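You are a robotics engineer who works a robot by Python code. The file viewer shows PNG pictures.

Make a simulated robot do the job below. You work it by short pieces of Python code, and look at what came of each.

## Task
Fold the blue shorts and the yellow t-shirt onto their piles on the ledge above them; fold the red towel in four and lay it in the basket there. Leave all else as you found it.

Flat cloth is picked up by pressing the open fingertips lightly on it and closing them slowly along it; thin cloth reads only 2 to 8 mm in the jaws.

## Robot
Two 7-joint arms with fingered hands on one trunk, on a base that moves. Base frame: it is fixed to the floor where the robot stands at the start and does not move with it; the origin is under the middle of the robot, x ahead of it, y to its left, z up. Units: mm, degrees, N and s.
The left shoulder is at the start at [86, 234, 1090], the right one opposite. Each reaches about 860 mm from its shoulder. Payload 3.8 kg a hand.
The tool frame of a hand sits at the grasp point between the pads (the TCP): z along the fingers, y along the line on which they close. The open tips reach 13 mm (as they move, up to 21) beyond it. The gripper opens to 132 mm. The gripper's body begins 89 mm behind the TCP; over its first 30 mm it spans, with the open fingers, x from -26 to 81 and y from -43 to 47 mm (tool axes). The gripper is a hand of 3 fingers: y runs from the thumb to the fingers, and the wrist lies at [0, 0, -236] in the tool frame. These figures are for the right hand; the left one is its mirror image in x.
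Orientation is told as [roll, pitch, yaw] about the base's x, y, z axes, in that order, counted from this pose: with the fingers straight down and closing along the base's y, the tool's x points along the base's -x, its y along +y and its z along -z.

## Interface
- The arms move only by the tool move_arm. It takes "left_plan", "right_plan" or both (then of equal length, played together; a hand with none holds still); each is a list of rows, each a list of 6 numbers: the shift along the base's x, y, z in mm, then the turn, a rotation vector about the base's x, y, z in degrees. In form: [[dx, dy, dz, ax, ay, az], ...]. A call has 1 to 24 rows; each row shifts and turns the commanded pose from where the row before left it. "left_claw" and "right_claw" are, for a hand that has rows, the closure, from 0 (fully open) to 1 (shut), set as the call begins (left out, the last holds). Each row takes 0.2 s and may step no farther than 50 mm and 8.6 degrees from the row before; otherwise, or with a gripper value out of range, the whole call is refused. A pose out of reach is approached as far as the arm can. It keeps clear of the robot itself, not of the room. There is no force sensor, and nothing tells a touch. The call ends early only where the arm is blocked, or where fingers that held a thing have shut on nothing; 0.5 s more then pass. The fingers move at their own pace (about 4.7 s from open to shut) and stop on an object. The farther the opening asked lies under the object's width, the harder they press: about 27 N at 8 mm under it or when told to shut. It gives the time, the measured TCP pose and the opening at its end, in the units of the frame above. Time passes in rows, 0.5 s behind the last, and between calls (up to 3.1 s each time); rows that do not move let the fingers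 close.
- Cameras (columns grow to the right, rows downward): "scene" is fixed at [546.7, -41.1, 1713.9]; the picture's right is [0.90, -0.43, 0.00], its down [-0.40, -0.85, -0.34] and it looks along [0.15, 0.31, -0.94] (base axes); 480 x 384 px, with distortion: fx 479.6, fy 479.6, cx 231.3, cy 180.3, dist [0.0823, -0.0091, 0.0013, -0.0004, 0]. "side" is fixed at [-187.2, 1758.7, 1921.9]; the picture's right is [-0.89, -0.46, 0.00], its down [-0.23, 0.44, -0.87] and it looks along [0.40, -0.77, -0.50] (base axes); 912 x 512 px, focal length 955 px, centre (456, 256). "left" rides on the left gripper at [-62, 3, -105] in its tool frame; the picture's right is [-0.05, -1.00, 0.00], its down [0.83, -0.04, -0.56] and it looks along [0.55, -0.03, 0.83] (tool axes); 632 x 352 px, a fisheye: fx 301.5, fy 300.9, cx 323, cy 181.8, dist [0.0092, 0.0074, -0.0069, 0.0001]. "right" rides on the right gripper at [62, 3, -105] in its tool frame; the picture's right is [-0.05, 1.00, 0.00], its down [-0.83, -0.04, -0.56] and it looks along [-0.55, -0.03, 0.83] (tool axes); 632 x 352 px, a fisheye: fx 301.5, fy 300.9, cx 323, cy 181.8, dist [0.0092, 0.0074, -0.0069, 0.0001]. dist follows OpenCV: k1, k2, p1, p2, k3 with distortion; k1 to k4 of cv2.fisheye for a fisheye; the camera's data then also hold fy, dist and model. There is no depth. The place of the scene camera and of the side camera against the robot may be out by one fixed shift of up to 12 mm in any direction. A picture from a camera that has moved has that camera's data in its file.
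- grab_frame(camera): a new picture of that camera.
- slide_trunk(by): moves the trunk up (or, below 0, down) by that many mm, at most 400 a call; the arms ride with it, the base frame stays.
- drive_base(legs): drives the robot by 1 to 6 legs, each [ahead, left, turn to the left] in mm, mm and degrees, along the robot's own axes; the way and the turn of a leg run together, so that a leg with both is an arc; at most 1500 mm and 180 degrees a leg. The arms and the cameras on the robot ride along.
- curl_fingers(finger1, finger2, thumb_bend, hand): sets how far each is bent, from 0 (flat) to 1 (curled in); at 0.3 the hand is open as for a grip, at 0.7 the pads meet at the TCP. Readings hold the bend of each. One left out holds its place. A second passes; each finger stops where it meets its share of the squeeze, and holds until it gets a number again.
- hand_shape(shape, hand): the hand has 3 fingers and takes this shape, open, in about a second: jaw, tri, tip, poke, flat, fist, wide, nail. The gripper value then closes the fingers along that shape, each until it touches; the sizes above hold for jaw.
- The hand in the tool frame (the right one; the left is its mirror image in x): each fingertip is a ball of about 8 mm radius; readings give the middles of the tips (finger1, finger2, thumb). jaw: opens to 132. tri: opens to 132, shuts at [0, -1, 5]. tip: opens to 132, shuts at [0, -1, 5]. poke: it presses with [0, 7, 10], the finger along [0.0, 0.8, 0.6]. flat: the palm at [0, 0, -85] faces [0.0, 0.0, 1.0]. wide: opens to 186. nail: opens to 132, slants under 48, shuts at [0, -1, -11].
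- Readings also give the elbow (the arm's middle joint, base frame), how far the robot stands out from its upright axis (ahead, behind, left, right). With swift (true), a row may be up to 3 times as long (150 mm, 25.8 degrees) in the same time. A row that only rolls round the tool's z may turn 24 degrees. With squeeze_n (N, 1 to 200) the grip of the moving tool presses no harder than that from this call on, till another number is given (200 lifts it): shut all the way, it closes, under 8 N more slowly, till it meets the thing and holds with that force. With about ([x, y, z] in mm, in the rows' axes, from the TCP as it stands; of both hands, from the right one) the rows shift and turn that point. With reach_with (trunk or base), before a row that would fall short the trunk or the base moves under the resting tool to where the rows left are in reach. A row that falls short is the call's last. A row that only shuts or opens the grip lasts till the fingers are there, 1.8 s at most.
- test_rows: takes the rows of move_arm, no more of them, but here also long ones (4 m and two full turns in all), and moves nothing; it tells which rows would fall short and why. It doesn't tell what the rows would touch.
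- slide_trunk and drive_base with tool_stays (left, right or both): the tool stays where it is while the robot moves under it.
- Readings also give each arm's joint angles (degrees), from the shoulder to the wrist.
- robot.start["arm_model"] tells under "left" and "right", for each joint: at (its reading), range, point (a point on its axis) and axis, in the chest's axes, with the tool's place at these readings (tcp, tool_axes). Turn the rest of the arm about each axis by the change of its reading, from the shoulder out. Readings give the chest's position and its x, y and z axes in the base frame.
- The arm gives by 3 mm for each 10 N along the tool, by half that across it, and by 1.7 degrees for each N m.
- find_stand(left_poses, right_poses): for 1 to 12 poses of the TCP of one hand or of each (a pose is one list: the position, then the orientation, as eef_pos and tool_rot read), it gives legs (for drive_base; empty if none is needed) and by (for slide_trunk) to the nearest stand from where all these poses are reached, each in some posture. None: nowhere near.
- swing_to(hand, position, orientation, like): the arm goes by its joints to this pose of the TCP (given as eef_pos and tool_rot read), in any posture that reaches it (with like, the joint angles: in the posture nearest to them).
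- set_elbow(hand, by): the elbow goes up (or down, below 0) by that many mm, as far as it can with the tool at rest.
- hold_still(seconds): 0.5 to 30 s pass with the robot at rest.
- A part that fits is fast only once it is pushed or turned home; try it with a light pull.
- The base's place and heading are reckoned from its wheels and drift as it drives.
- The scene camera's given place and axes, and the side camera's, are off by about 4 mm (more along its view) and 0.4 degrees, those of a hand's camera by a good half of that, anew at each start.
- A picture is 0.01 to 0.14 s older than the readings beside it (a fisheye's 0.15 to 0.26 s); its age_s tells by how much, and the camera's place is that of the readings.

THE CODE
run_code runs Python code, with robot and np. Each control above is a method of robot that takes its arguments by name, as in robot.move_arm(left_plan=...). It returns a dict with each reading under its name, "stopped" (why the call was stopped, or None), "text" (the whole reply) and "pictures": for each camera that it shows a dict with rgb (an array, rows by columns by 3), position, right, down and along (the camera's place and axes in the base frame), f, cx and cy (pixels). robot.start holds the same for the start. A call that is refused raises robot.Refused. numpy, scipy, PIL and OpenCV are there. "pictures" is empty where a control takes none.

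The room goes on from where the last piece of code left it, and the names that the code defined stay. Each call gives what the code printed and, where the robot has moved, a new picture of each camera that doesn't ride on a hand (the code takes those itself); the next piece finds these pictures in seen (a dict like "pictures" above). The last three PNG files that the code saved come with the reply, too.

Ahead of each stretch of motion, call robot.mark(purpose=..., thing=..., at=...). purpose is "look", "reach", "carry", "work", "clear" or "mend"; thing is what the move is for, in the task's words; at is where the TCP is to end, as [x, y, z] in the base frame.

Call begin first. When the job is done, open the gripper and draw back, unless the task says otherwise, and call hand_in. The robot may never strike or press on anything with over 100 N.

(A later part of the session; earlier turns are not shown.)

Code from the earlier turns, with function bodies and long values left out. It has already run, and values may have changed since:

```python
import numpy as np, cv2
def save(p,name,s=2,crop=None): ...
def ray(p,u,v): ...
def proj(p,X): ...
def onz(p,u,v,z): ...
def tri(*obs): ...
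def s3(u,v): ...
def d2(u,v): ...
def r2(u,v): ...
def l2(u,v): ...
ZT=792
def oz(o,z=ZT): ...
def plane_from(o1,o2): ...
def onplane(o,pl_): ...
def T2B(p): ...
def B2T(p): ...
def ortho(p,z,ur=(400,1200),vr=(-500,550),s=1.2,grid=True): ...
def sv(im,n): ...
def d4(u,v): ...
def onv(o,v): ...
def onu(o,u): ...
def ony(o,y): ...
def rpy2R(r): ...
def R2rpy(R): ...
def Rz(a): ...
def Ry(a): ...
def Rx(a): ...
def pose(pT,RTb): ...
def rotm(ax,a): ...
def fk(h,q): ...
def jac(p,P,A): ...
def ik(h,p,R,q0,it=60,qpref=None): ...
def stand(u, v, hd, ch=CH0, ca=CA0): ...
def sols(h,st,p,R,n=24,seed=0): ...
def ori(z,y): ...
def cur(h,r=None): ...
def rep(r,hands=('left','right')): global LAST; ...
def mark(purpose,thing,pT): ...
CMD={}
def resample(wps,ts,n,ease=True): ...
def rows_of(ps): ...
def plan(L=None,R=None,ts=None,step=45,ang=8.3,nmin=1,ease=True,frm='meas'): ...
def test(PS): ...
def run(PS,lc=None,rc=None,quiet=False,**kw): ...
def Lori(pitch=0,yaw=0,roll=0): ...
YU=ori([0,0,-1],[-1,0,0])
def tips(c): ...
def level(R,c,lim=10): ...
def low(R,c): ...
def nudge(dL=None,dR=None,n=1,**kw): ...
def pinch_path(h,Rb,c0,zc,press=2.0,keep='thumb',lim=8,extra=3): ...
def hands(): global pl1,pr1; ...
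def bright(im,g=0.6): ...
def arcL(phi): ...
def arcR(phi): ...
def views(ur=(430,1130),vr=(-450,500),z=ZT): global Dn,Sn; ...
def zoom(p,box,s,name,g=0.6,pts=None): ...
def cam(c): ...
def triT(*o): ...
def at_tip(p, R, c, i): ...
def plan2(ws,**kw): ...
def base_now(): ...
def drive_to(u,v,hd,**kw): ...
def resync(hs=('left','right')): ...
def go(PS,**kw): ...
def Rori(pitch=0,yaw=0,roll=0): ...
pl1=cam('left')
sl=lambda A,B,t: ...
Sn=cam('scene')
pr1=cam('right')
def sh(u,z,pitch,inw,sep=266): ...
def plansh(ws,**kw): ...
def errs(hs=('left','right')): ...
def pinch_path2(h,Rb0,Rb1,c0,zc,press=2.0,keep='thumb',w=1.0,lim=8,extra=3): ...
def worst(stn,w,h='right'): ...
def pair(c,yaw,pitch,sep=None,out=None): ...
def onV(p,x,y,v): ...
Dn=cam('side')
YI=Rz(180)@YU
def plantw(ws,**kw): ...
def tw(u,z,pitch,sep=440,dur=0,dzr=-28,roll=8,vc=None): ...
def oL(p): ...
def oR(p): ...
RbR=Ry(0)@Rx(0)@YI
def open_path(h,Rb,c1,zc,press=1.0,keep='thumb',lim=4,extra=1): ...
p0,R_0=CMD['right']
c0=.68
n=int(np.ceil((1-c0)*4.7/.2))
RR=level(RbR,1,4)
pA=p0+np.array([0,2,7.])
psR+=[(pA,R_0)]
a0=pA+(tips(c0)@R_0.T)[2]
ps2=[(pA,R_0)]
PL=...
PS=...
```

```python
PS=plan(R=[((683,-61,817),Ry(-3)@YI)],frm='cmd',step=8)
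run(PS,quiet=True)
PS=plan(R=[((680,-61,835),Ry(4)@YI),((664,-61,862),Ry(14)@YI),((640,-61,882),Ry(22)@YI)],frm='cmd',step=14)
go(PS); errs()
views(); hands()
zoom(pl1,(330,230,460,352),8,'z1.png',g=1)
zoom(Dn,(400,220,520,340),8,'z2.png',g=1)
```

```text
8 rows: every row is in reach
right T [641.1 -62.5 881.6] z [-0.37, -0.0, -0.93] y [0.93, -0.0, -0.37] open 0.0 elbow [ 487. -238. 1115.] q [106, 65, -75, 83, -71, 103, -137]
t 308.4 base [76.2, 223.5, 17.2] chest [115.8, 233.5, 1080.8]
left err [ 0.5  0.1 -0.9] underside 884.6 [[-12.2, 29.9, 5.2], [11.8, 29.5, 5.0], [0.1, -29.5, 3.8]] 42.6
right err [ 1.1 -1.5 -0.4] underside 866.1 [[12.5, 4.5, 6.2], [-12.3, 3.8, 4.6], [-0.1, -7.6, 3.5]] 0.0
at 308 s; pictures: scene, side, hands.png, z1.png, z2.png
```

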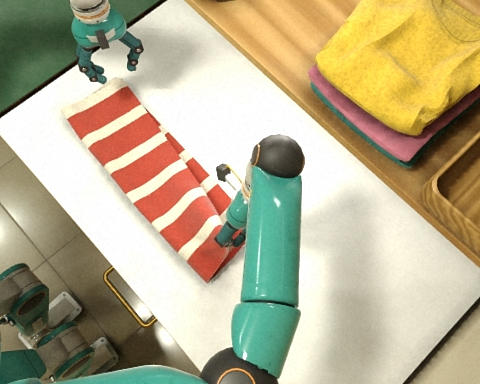

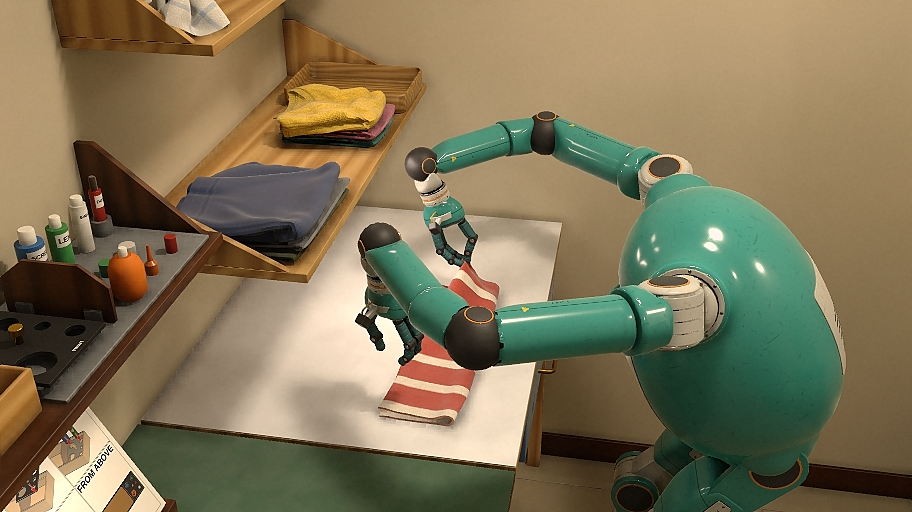

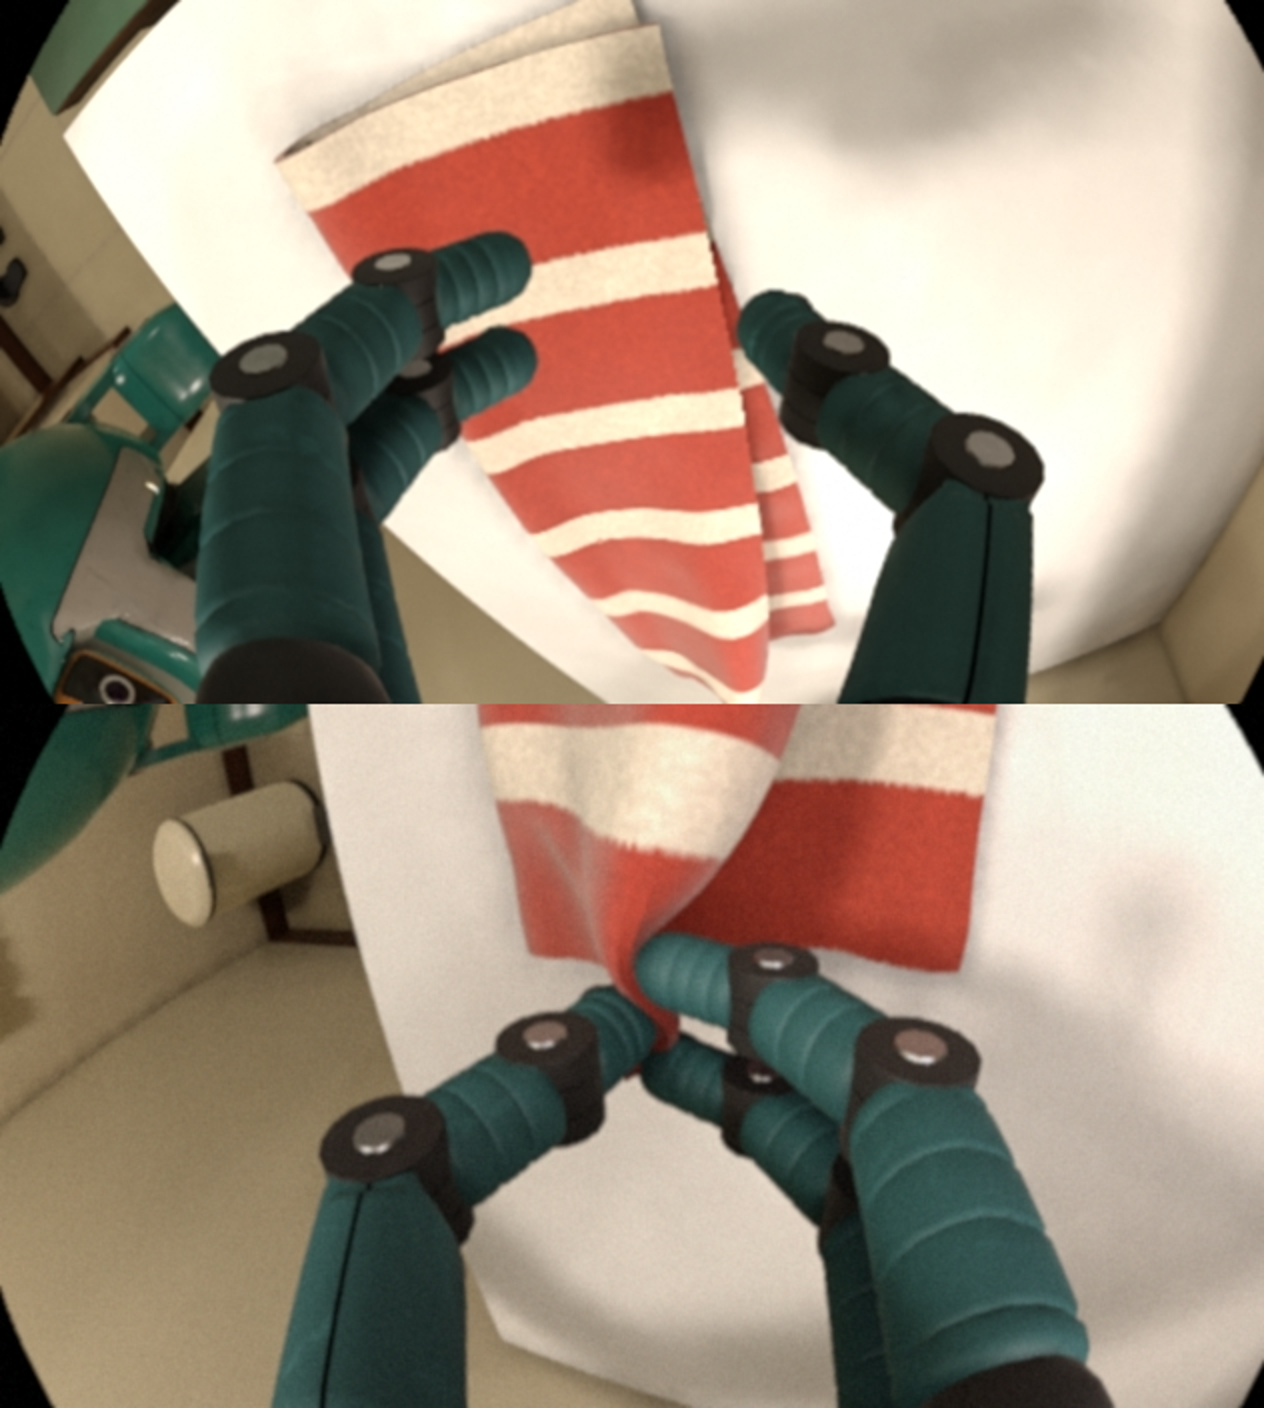

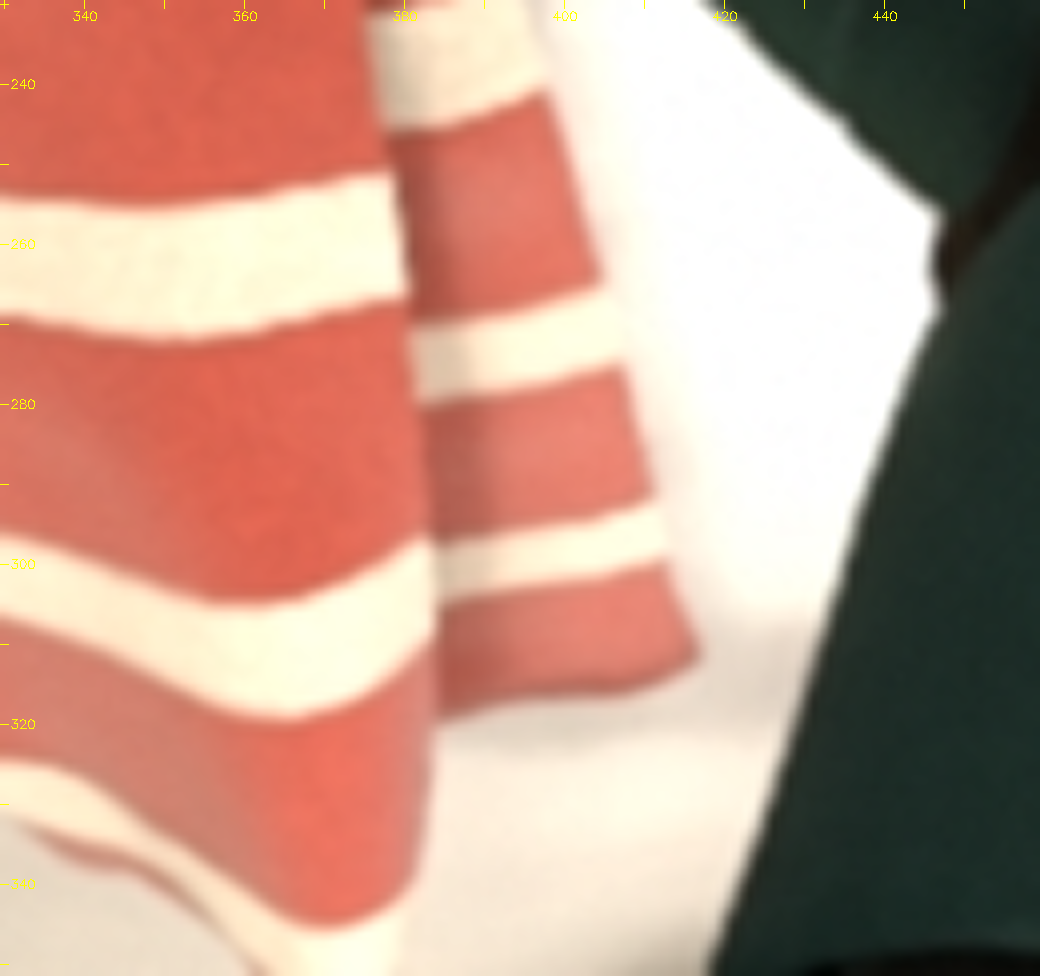

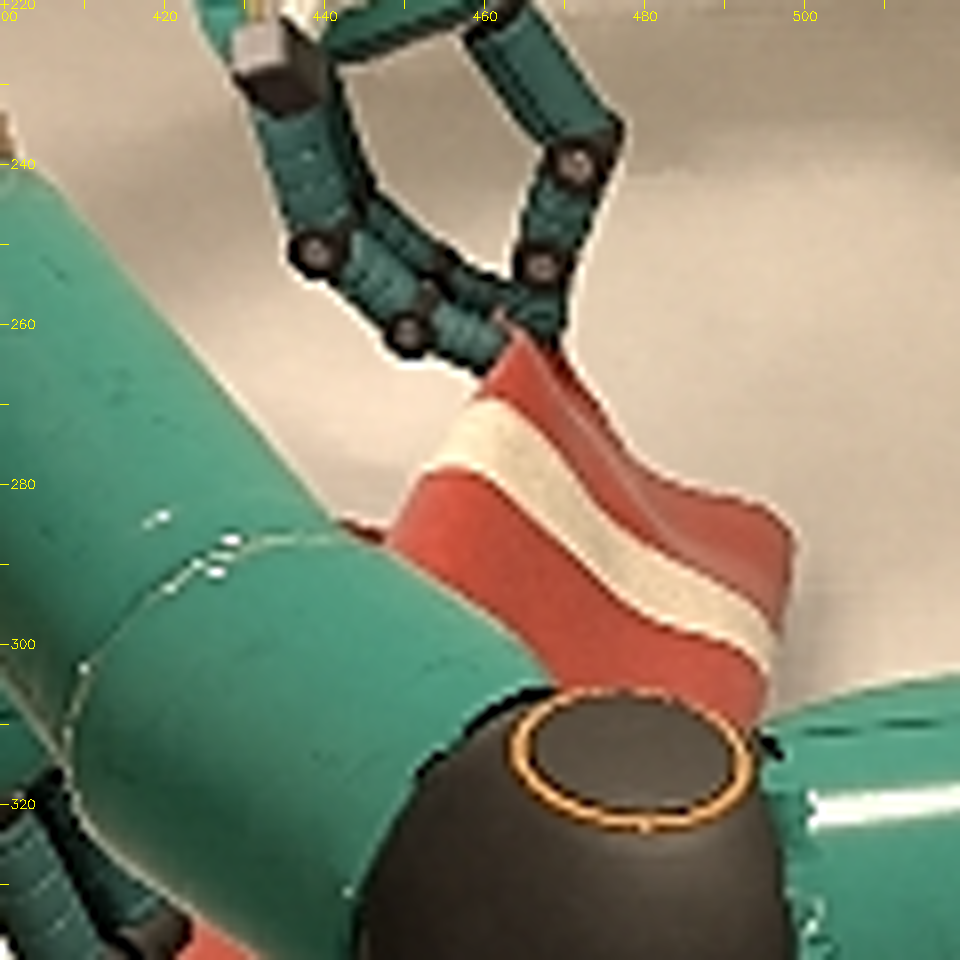

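```python
mark('mend','red towel',(665,-70,925))
PS=plan(R=[((650,-59,884),Ry(20)@YI),((656,-59,890),Ry(16)@YI),((665,-70,925),Ry(5)@YI)],ts=[0,.25,.6,1],frm='cmd',nmin=8,ease=False)
go(PS,rc=.6)
views(); hands()
zoom(pl1,(300,200,460,352),6.5,'z1.png',g=1)
sv(np.vstack([ortho(Sn,ZT+6,(480,780),(-150,450),2),ortho(Dn,ZT+6,(480,780),(-150,450),2)]),'o1.png')
```

```text
8 rows: every row is in reach
right T [666.1 -71.4 923.9] z [-0.09, -0.0, -1.0] y [1.0, -0.0, -0.09] open 52.5 elbow [ 460. -266. 1142.] q [108, 73, -71, 94, -78, 96, -133]
t 310.7 base [76.3, 223.5, 17.2] chest [116.0, 233.6, 1080.8]
at 311 s; pictures: scene, side, hands.png, z1.png, o1.png
```

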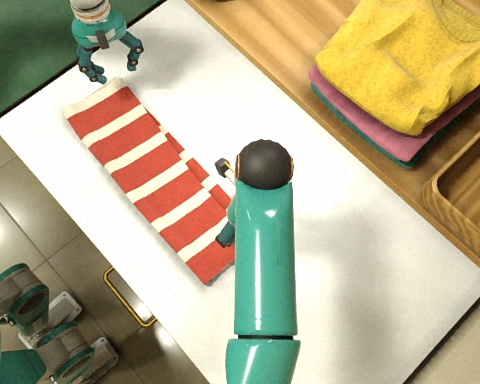

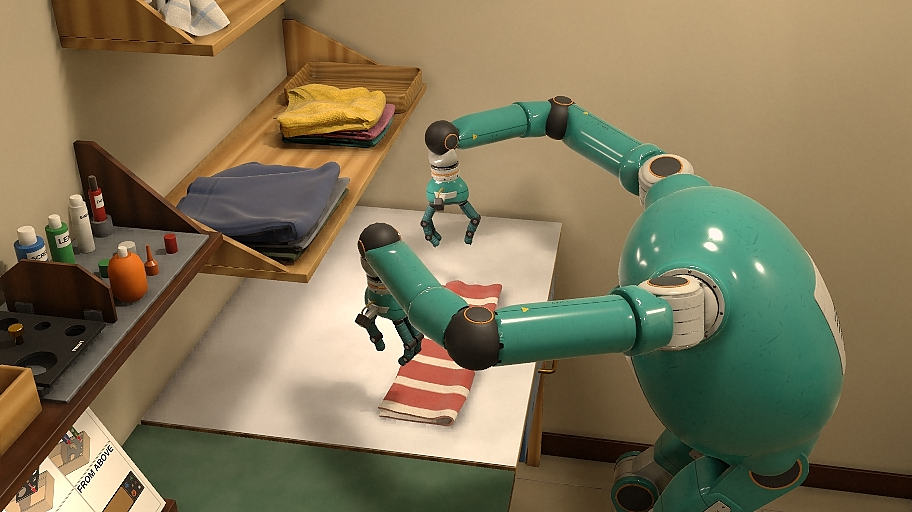

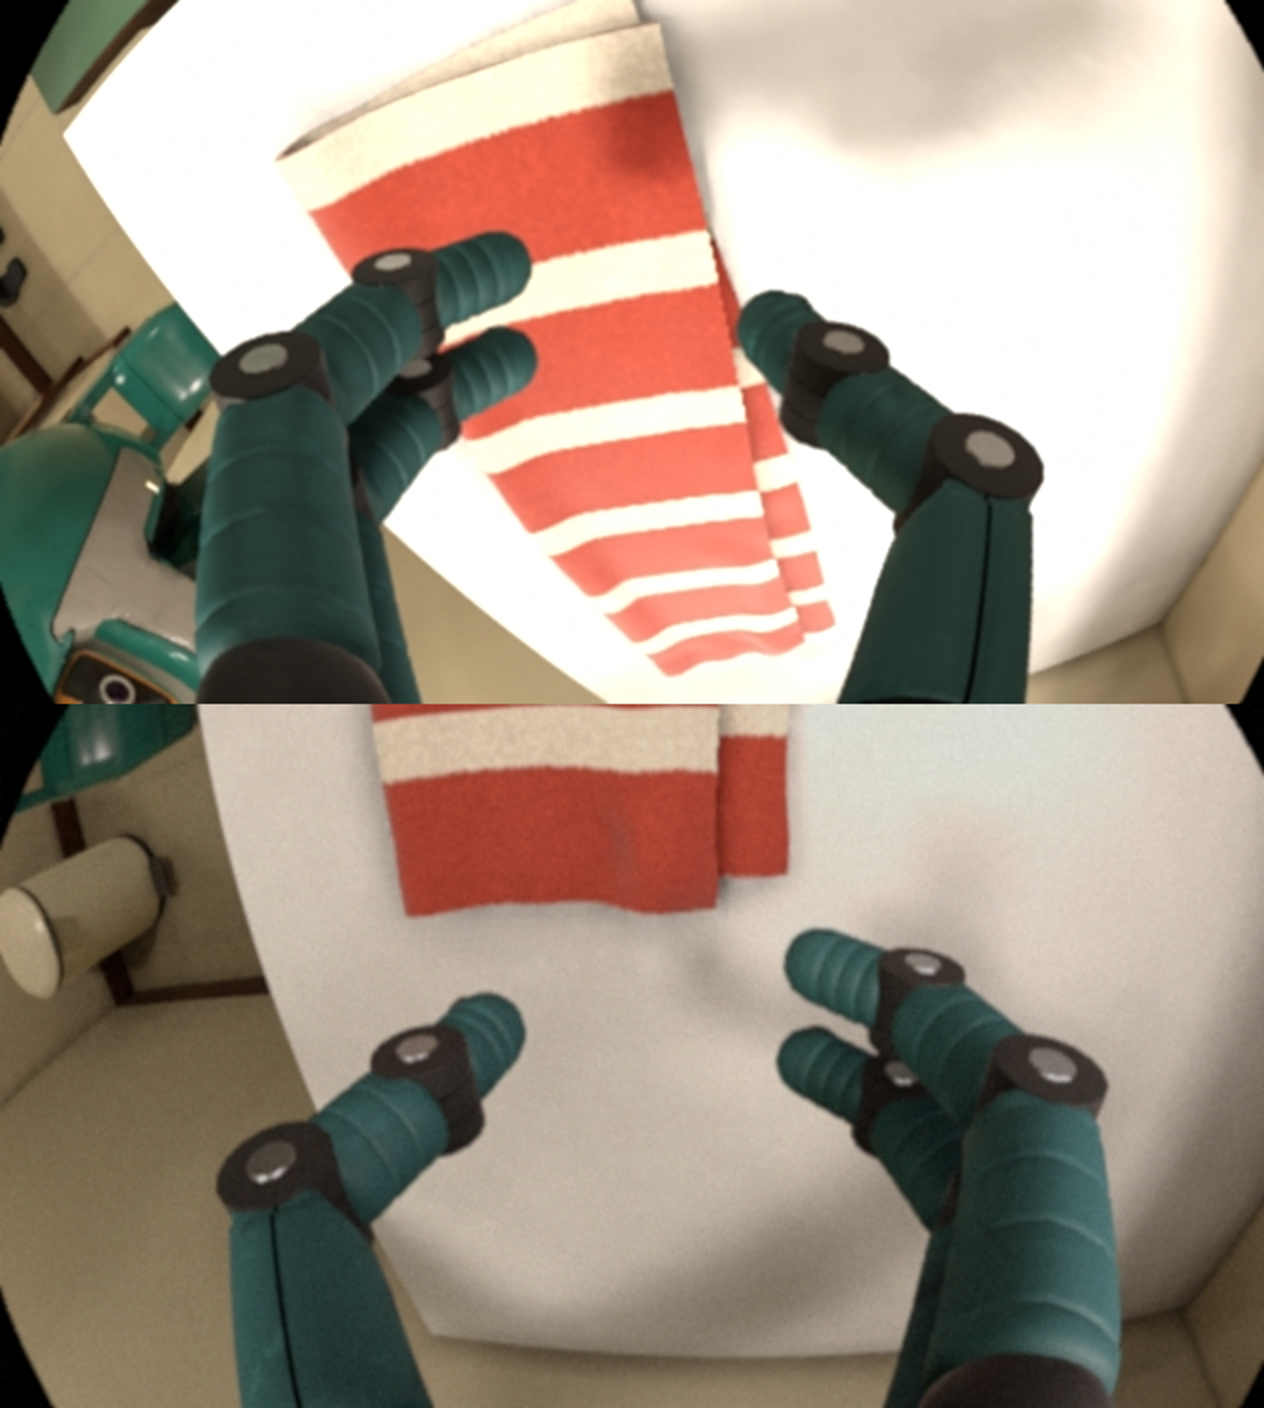

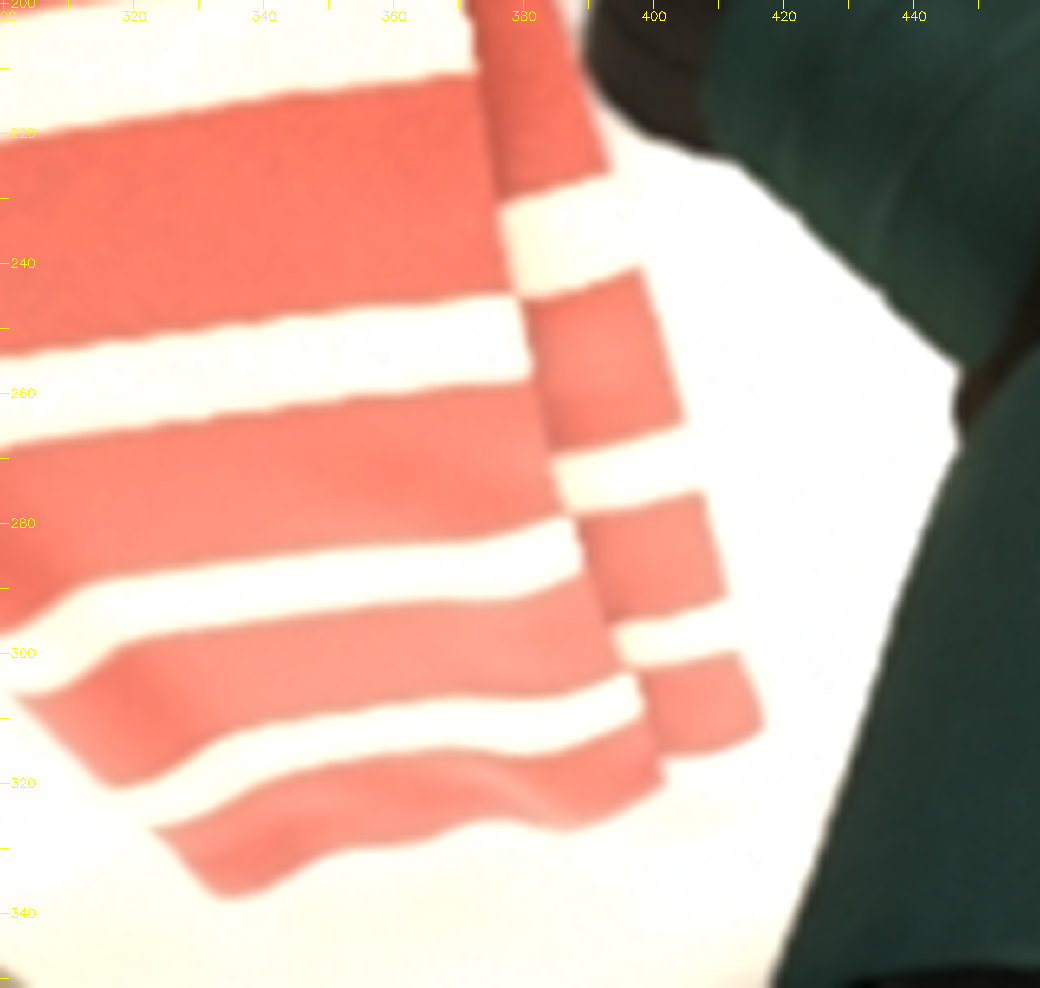

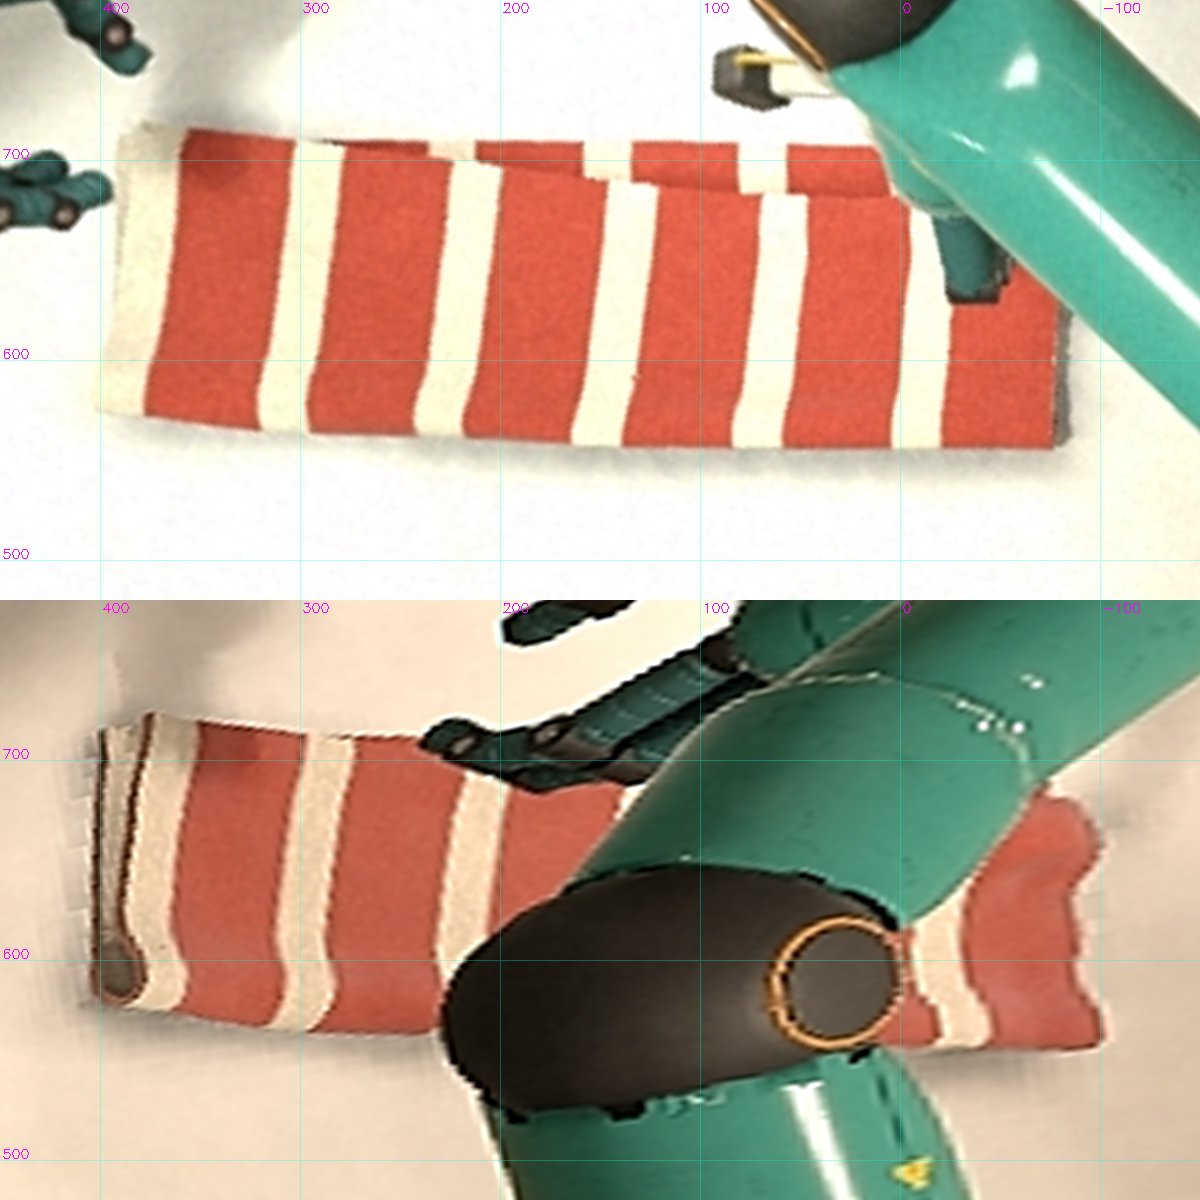

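```python
sv(np.hstack([ortho(pr1,ZT+7,(540,740),(-130,0),5),ortho(pr1,ZT+12,(540,740),(-130,0),5)]),'o2.png')
for nm,(x,y),z in (('bottom corner',(393,85),ZT+7),('top corner',(358,102),ZT+9),('top edge',(320,104),ZT+18),('top edge2',(280,99),ZT+10),('bottom edge',(362,86),ZT+7),('fold',(204,105),ZT+14)):
    print(nm,B2T(onz(pr1,x,y,z)).round(1))
```

```text
bottom corner [710.3 -71.6 799. ]
top corner [682.9 -85.2 801. ]
top edge [653.9 -83.3 810. ]
top edge2 [621.2 -80.6 802. ]
bottom edge [686.2 -72.6 799. ]
fold [555.4 -79.7 806. ]
at 311 s; pictures: o2.png
```

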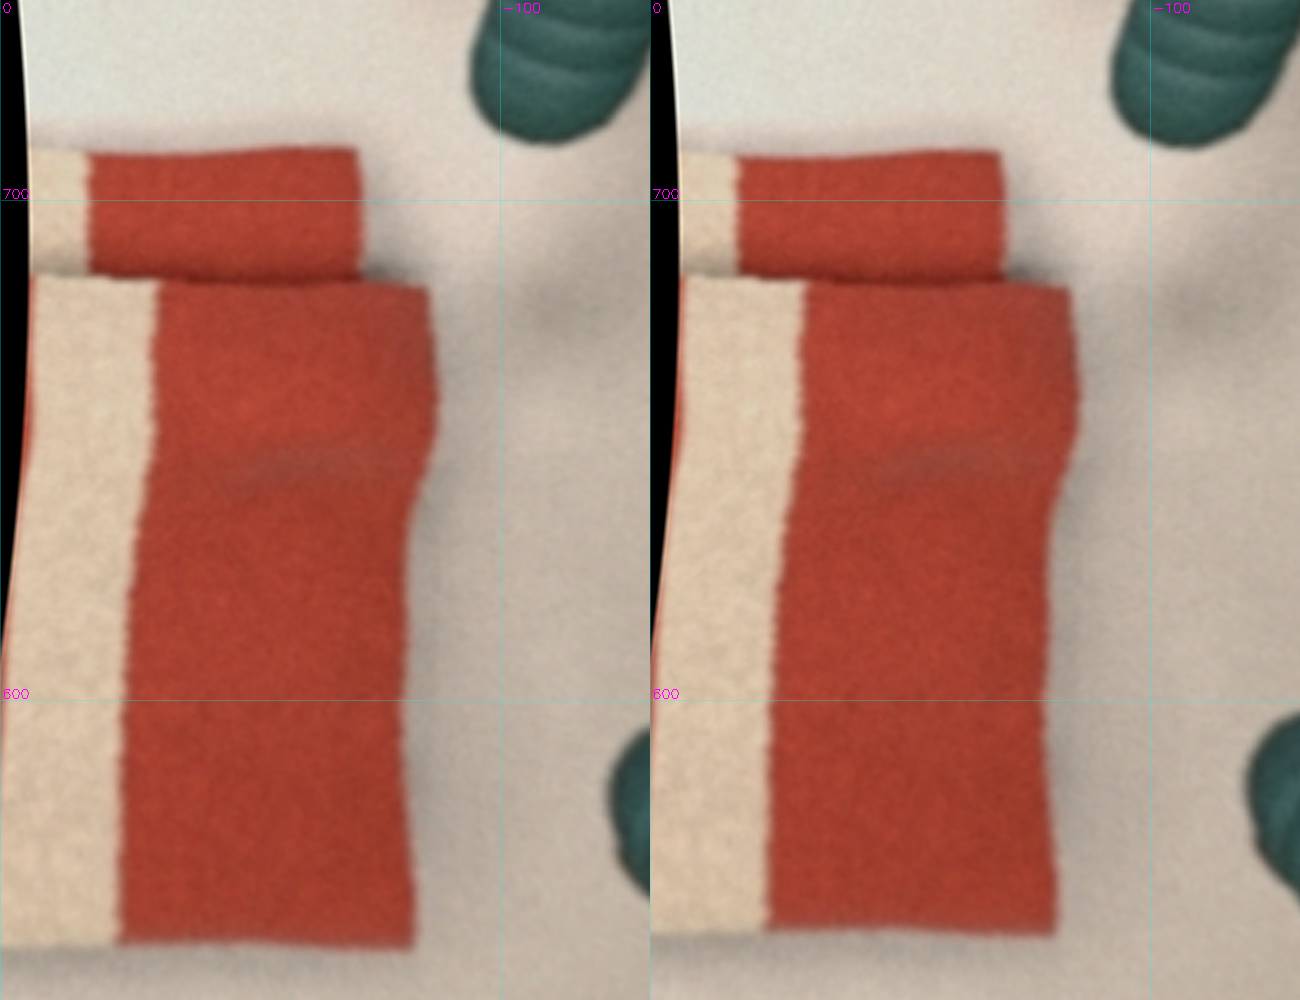

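```python
Rt=Ry(-10)@YI; c=.6; off=(tips(c)@Rt.T)[2]
def th(u,v,zu): return (np.array([u,v,zu+8])-off,Rt)
mark('mend','red towel',th(697,-79,796)[0])
PS=plan(R=[th(668,-79.5,830),th(672,-79.5,795.3)],frm='cmd',step=22)
run(PS,quiet=True); errs(('right',)); hands(); zoom(pr1,(180,60,430,250),5,'z1.png',g=.8)
```

```text
right err [ 0.7 -1.3  1.2] underside 796.7 [[11.1, 34.8, 6.7], [-12.1, 33.9, 5.4], [-0.1, -34.5, 4.0]] 52.5
at 312 s; pictures: scene, side, hands.png, z1.png
```

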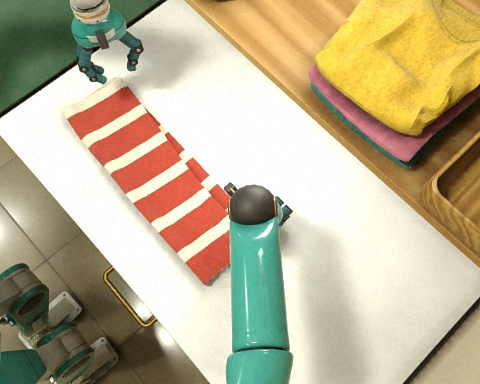

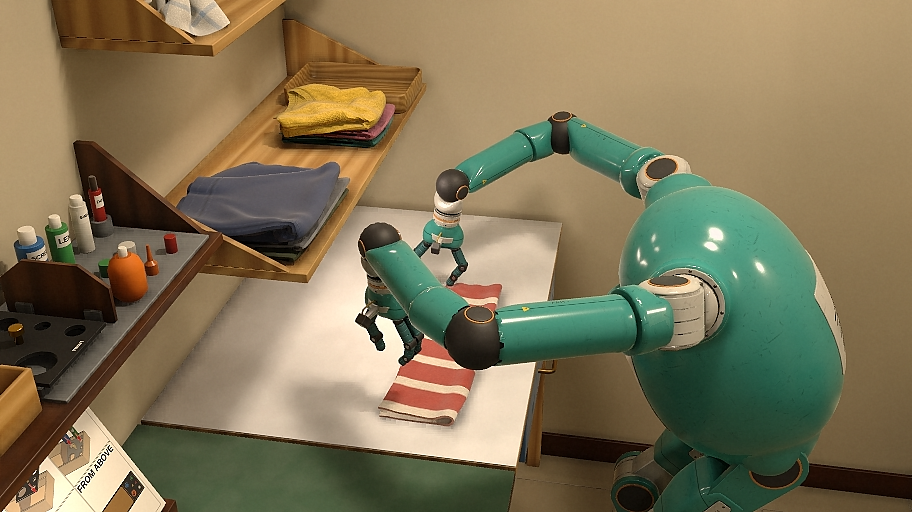

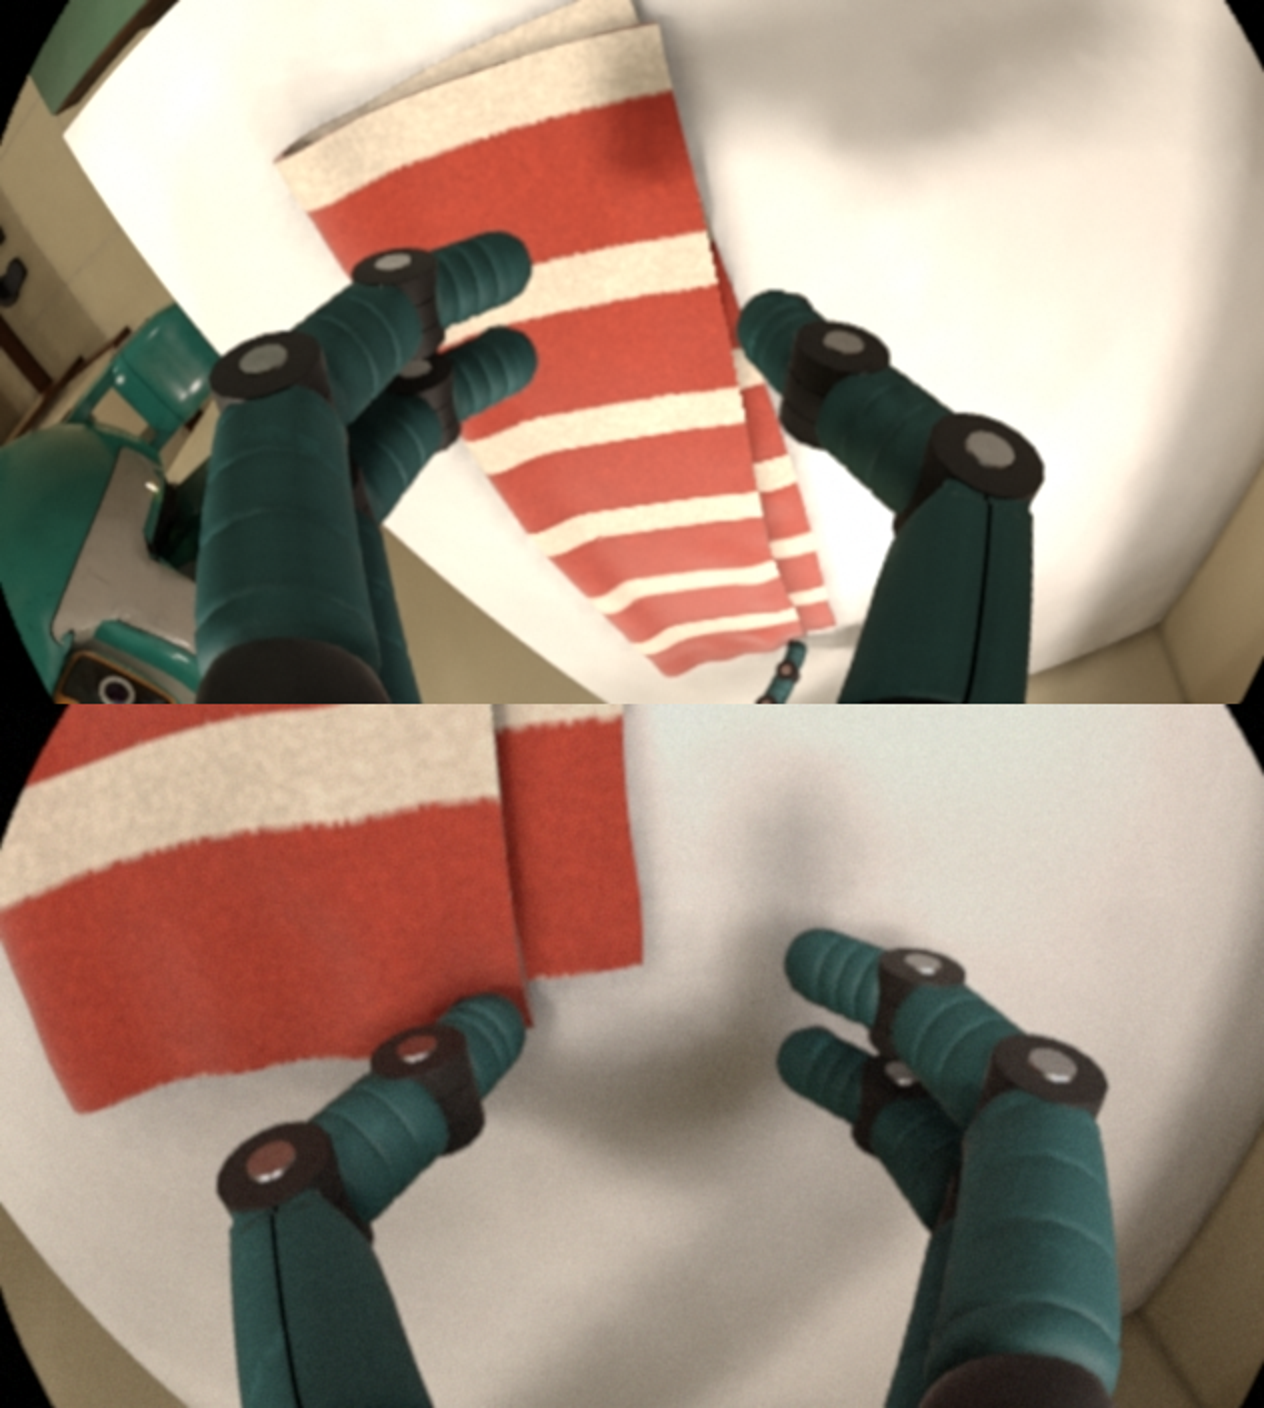

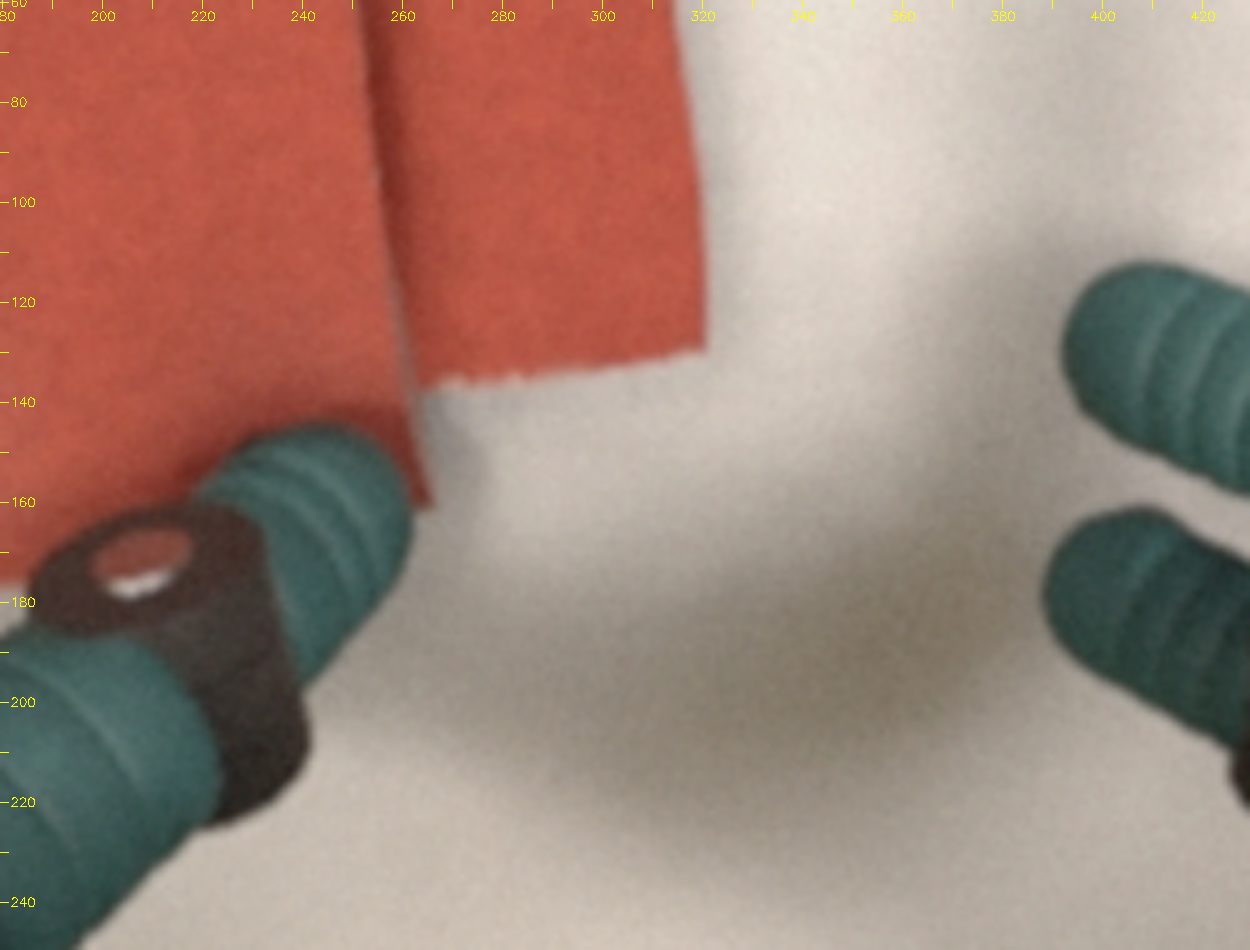

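```python
PS=plan(R=[th(698,-78.5,795.0)],frm='cmd',step=7)
run(PS,quiet=True); errs(('right',)); hands(); zoom(pr1,(100,0,430,250),4,'z1.png',g=.8)
```

```text
right err [ 0.  -1.1  1.6] underside 796.7 [[11.1, 34.8, 6.7], [-12.1, 33.9, 5.4], [-0.3, -35.7, 4.1]] 53.3
at 314 s; pictures: scene, side, hands.png, z1.png
```

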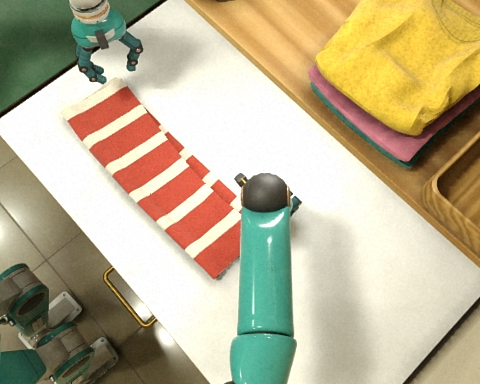

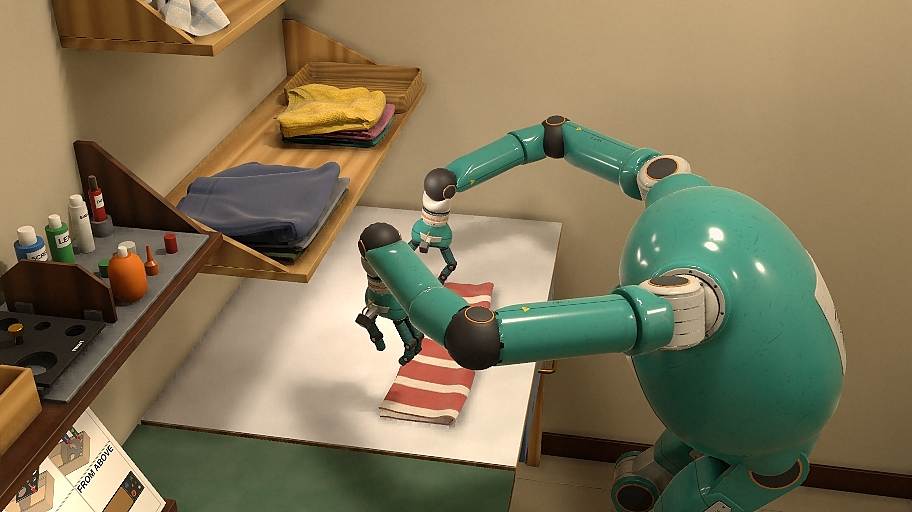

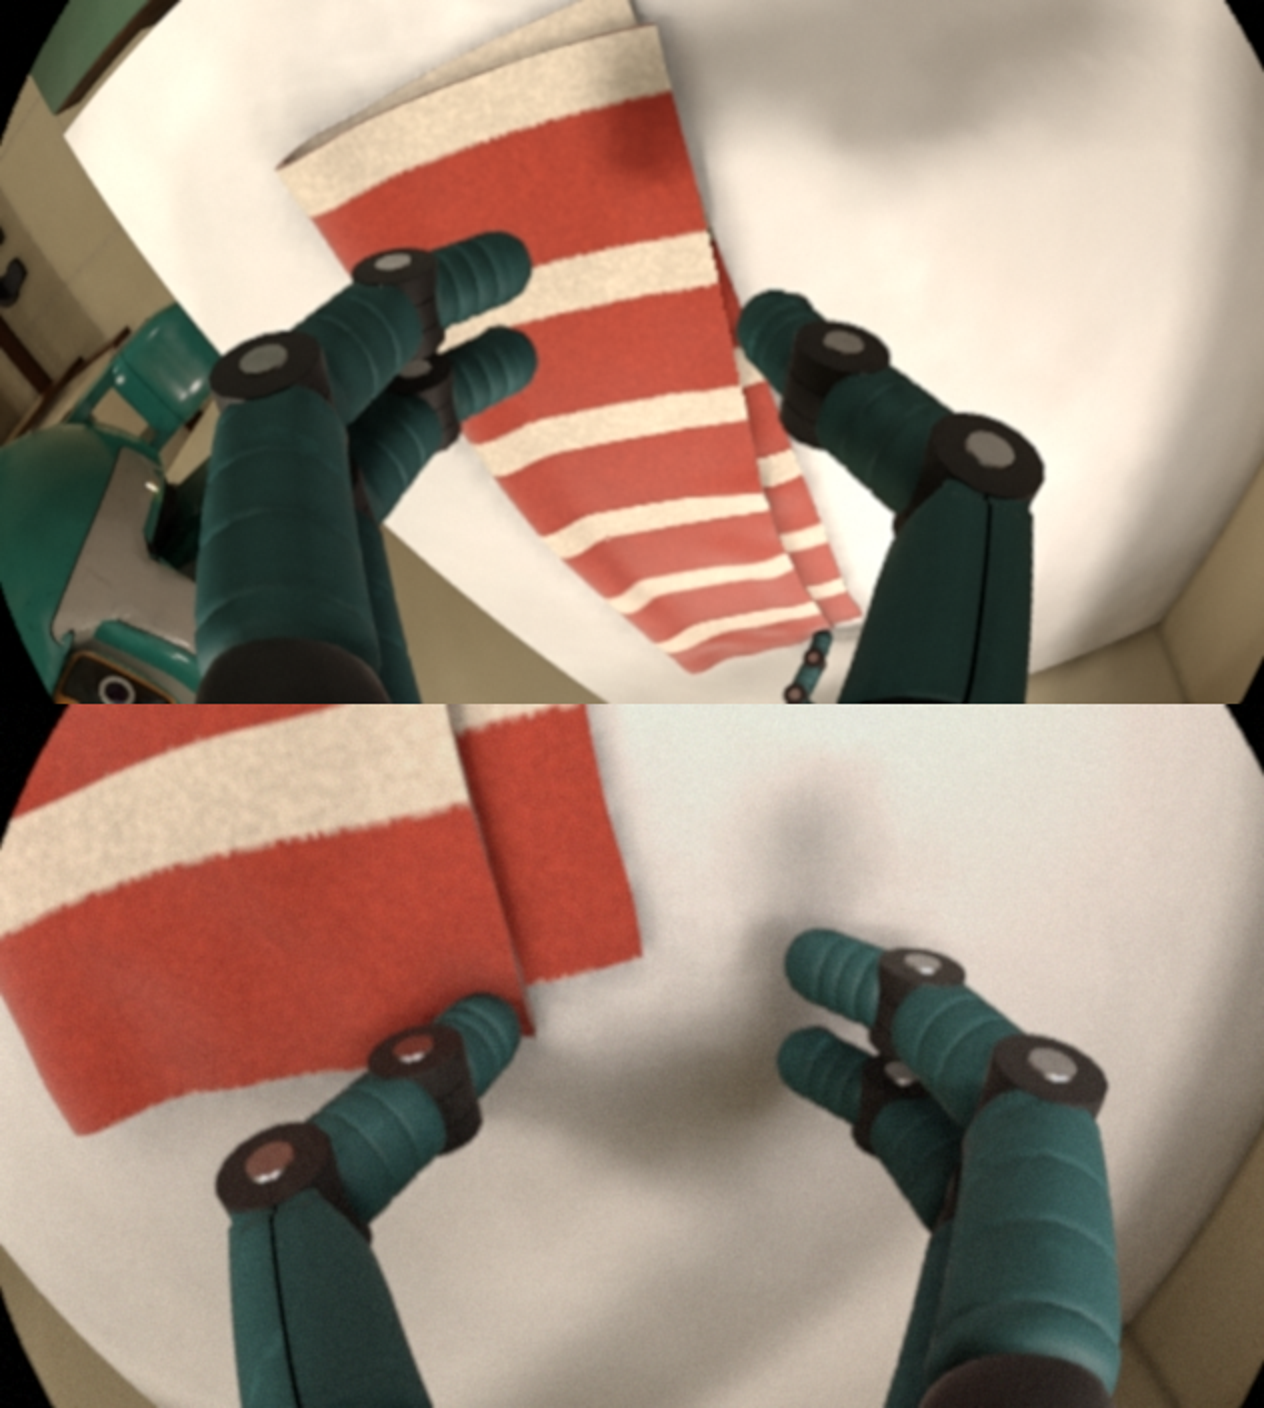

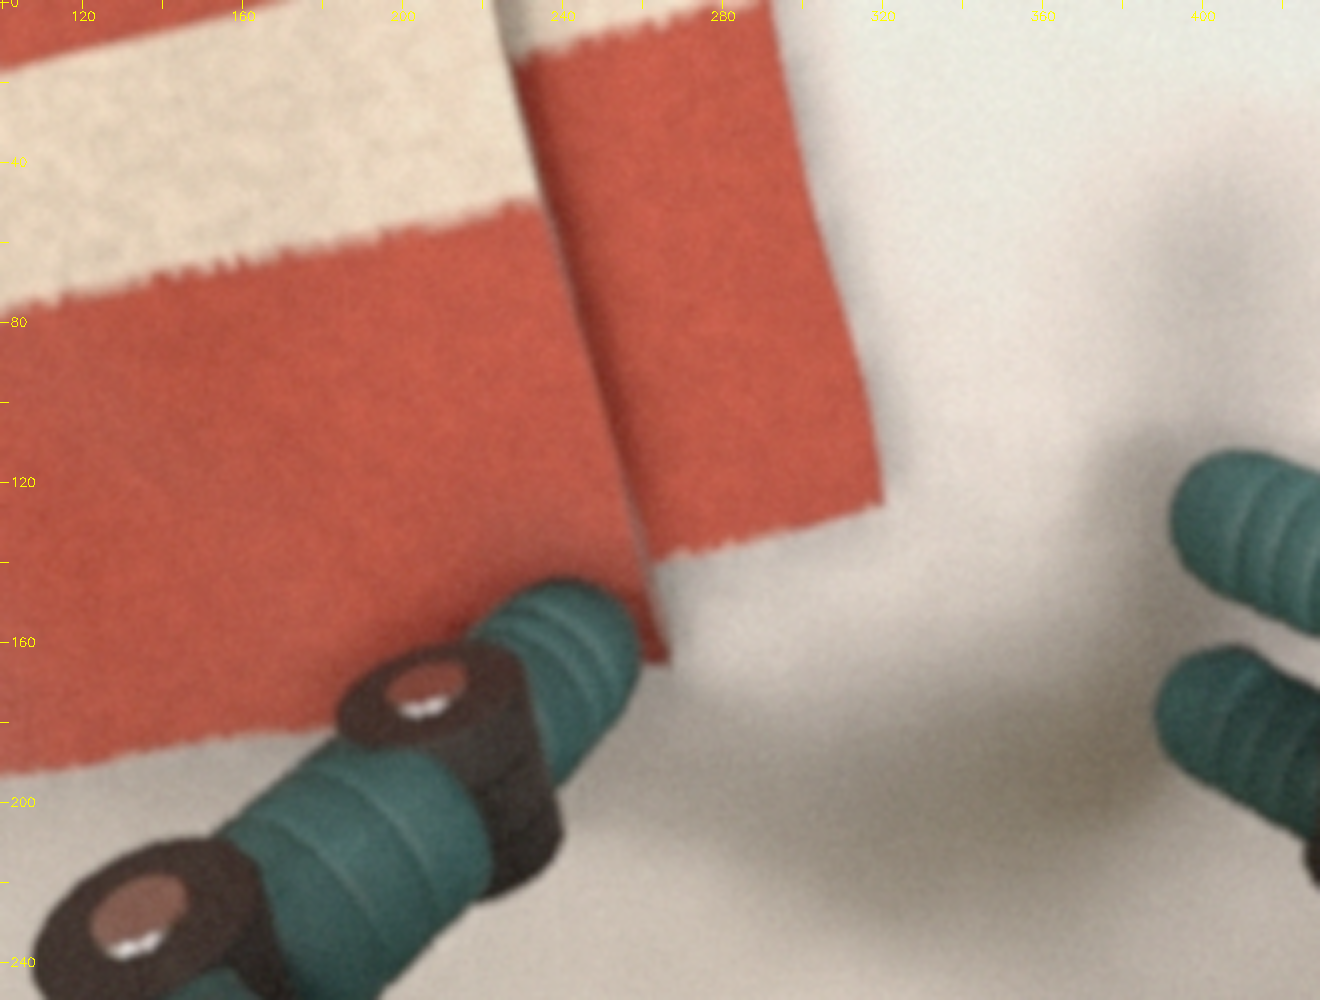

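```python
c0=.38; RbR=Rori(0); RR=level(RbR,c0,8); R_0=CMD['right'][1]; L0=CMD['left'][1]
mark('reach','red towel',(632,159,813))
LP=Rx(-25)@Ry(-15)@YU
PS=plan(R=[((728,-72,850),sl(R_0,RR,.06)),((685,30,885),sl(R_0,RR,.5)),((634,152,862),sl(R_0,RR,.97)),((632,159,840),RR)],
        L=[((690,350,915),sl(L0,LP,.15)),((650,385,950),sl(L0,LP,.6)),((620,398,968),sl(L0,LP,.95)),((615,400,970),LP)],frm='cmd')
go(PS,rc=c0)
views(); hands()
sv(np.vstack([ortho(Sn,ZT+6,(480,780),(-150,450),2),ortho(pr1,ZT+10,(480,780),(-150,450),2)]),'o1.png')
```

```text
15 rows: every row is in reach
left T [616.  399.7 968.9] z [0.26, -0.4, -0.88] y [-0.97, -0.11, -0.23] open 42.6 elbow [ 353.  715. 1157.] q [95, 96, -55, 123, -73, 64, 56]
right T [633.1 158.  838.9] z [0.0, -0.02, -1.0] y [-0.0, -1.0, 0.02] open 81.1 elbow [ 541. -122. 1091.] q [109, 43, -76, 97, -91, 88, -12]
t 317.2 base [76.2, 223.5, 17.2] chest [115.9, 233.3, 1080.2]
at 317 s; pictures: scene, side, hands.png, o1.png
```

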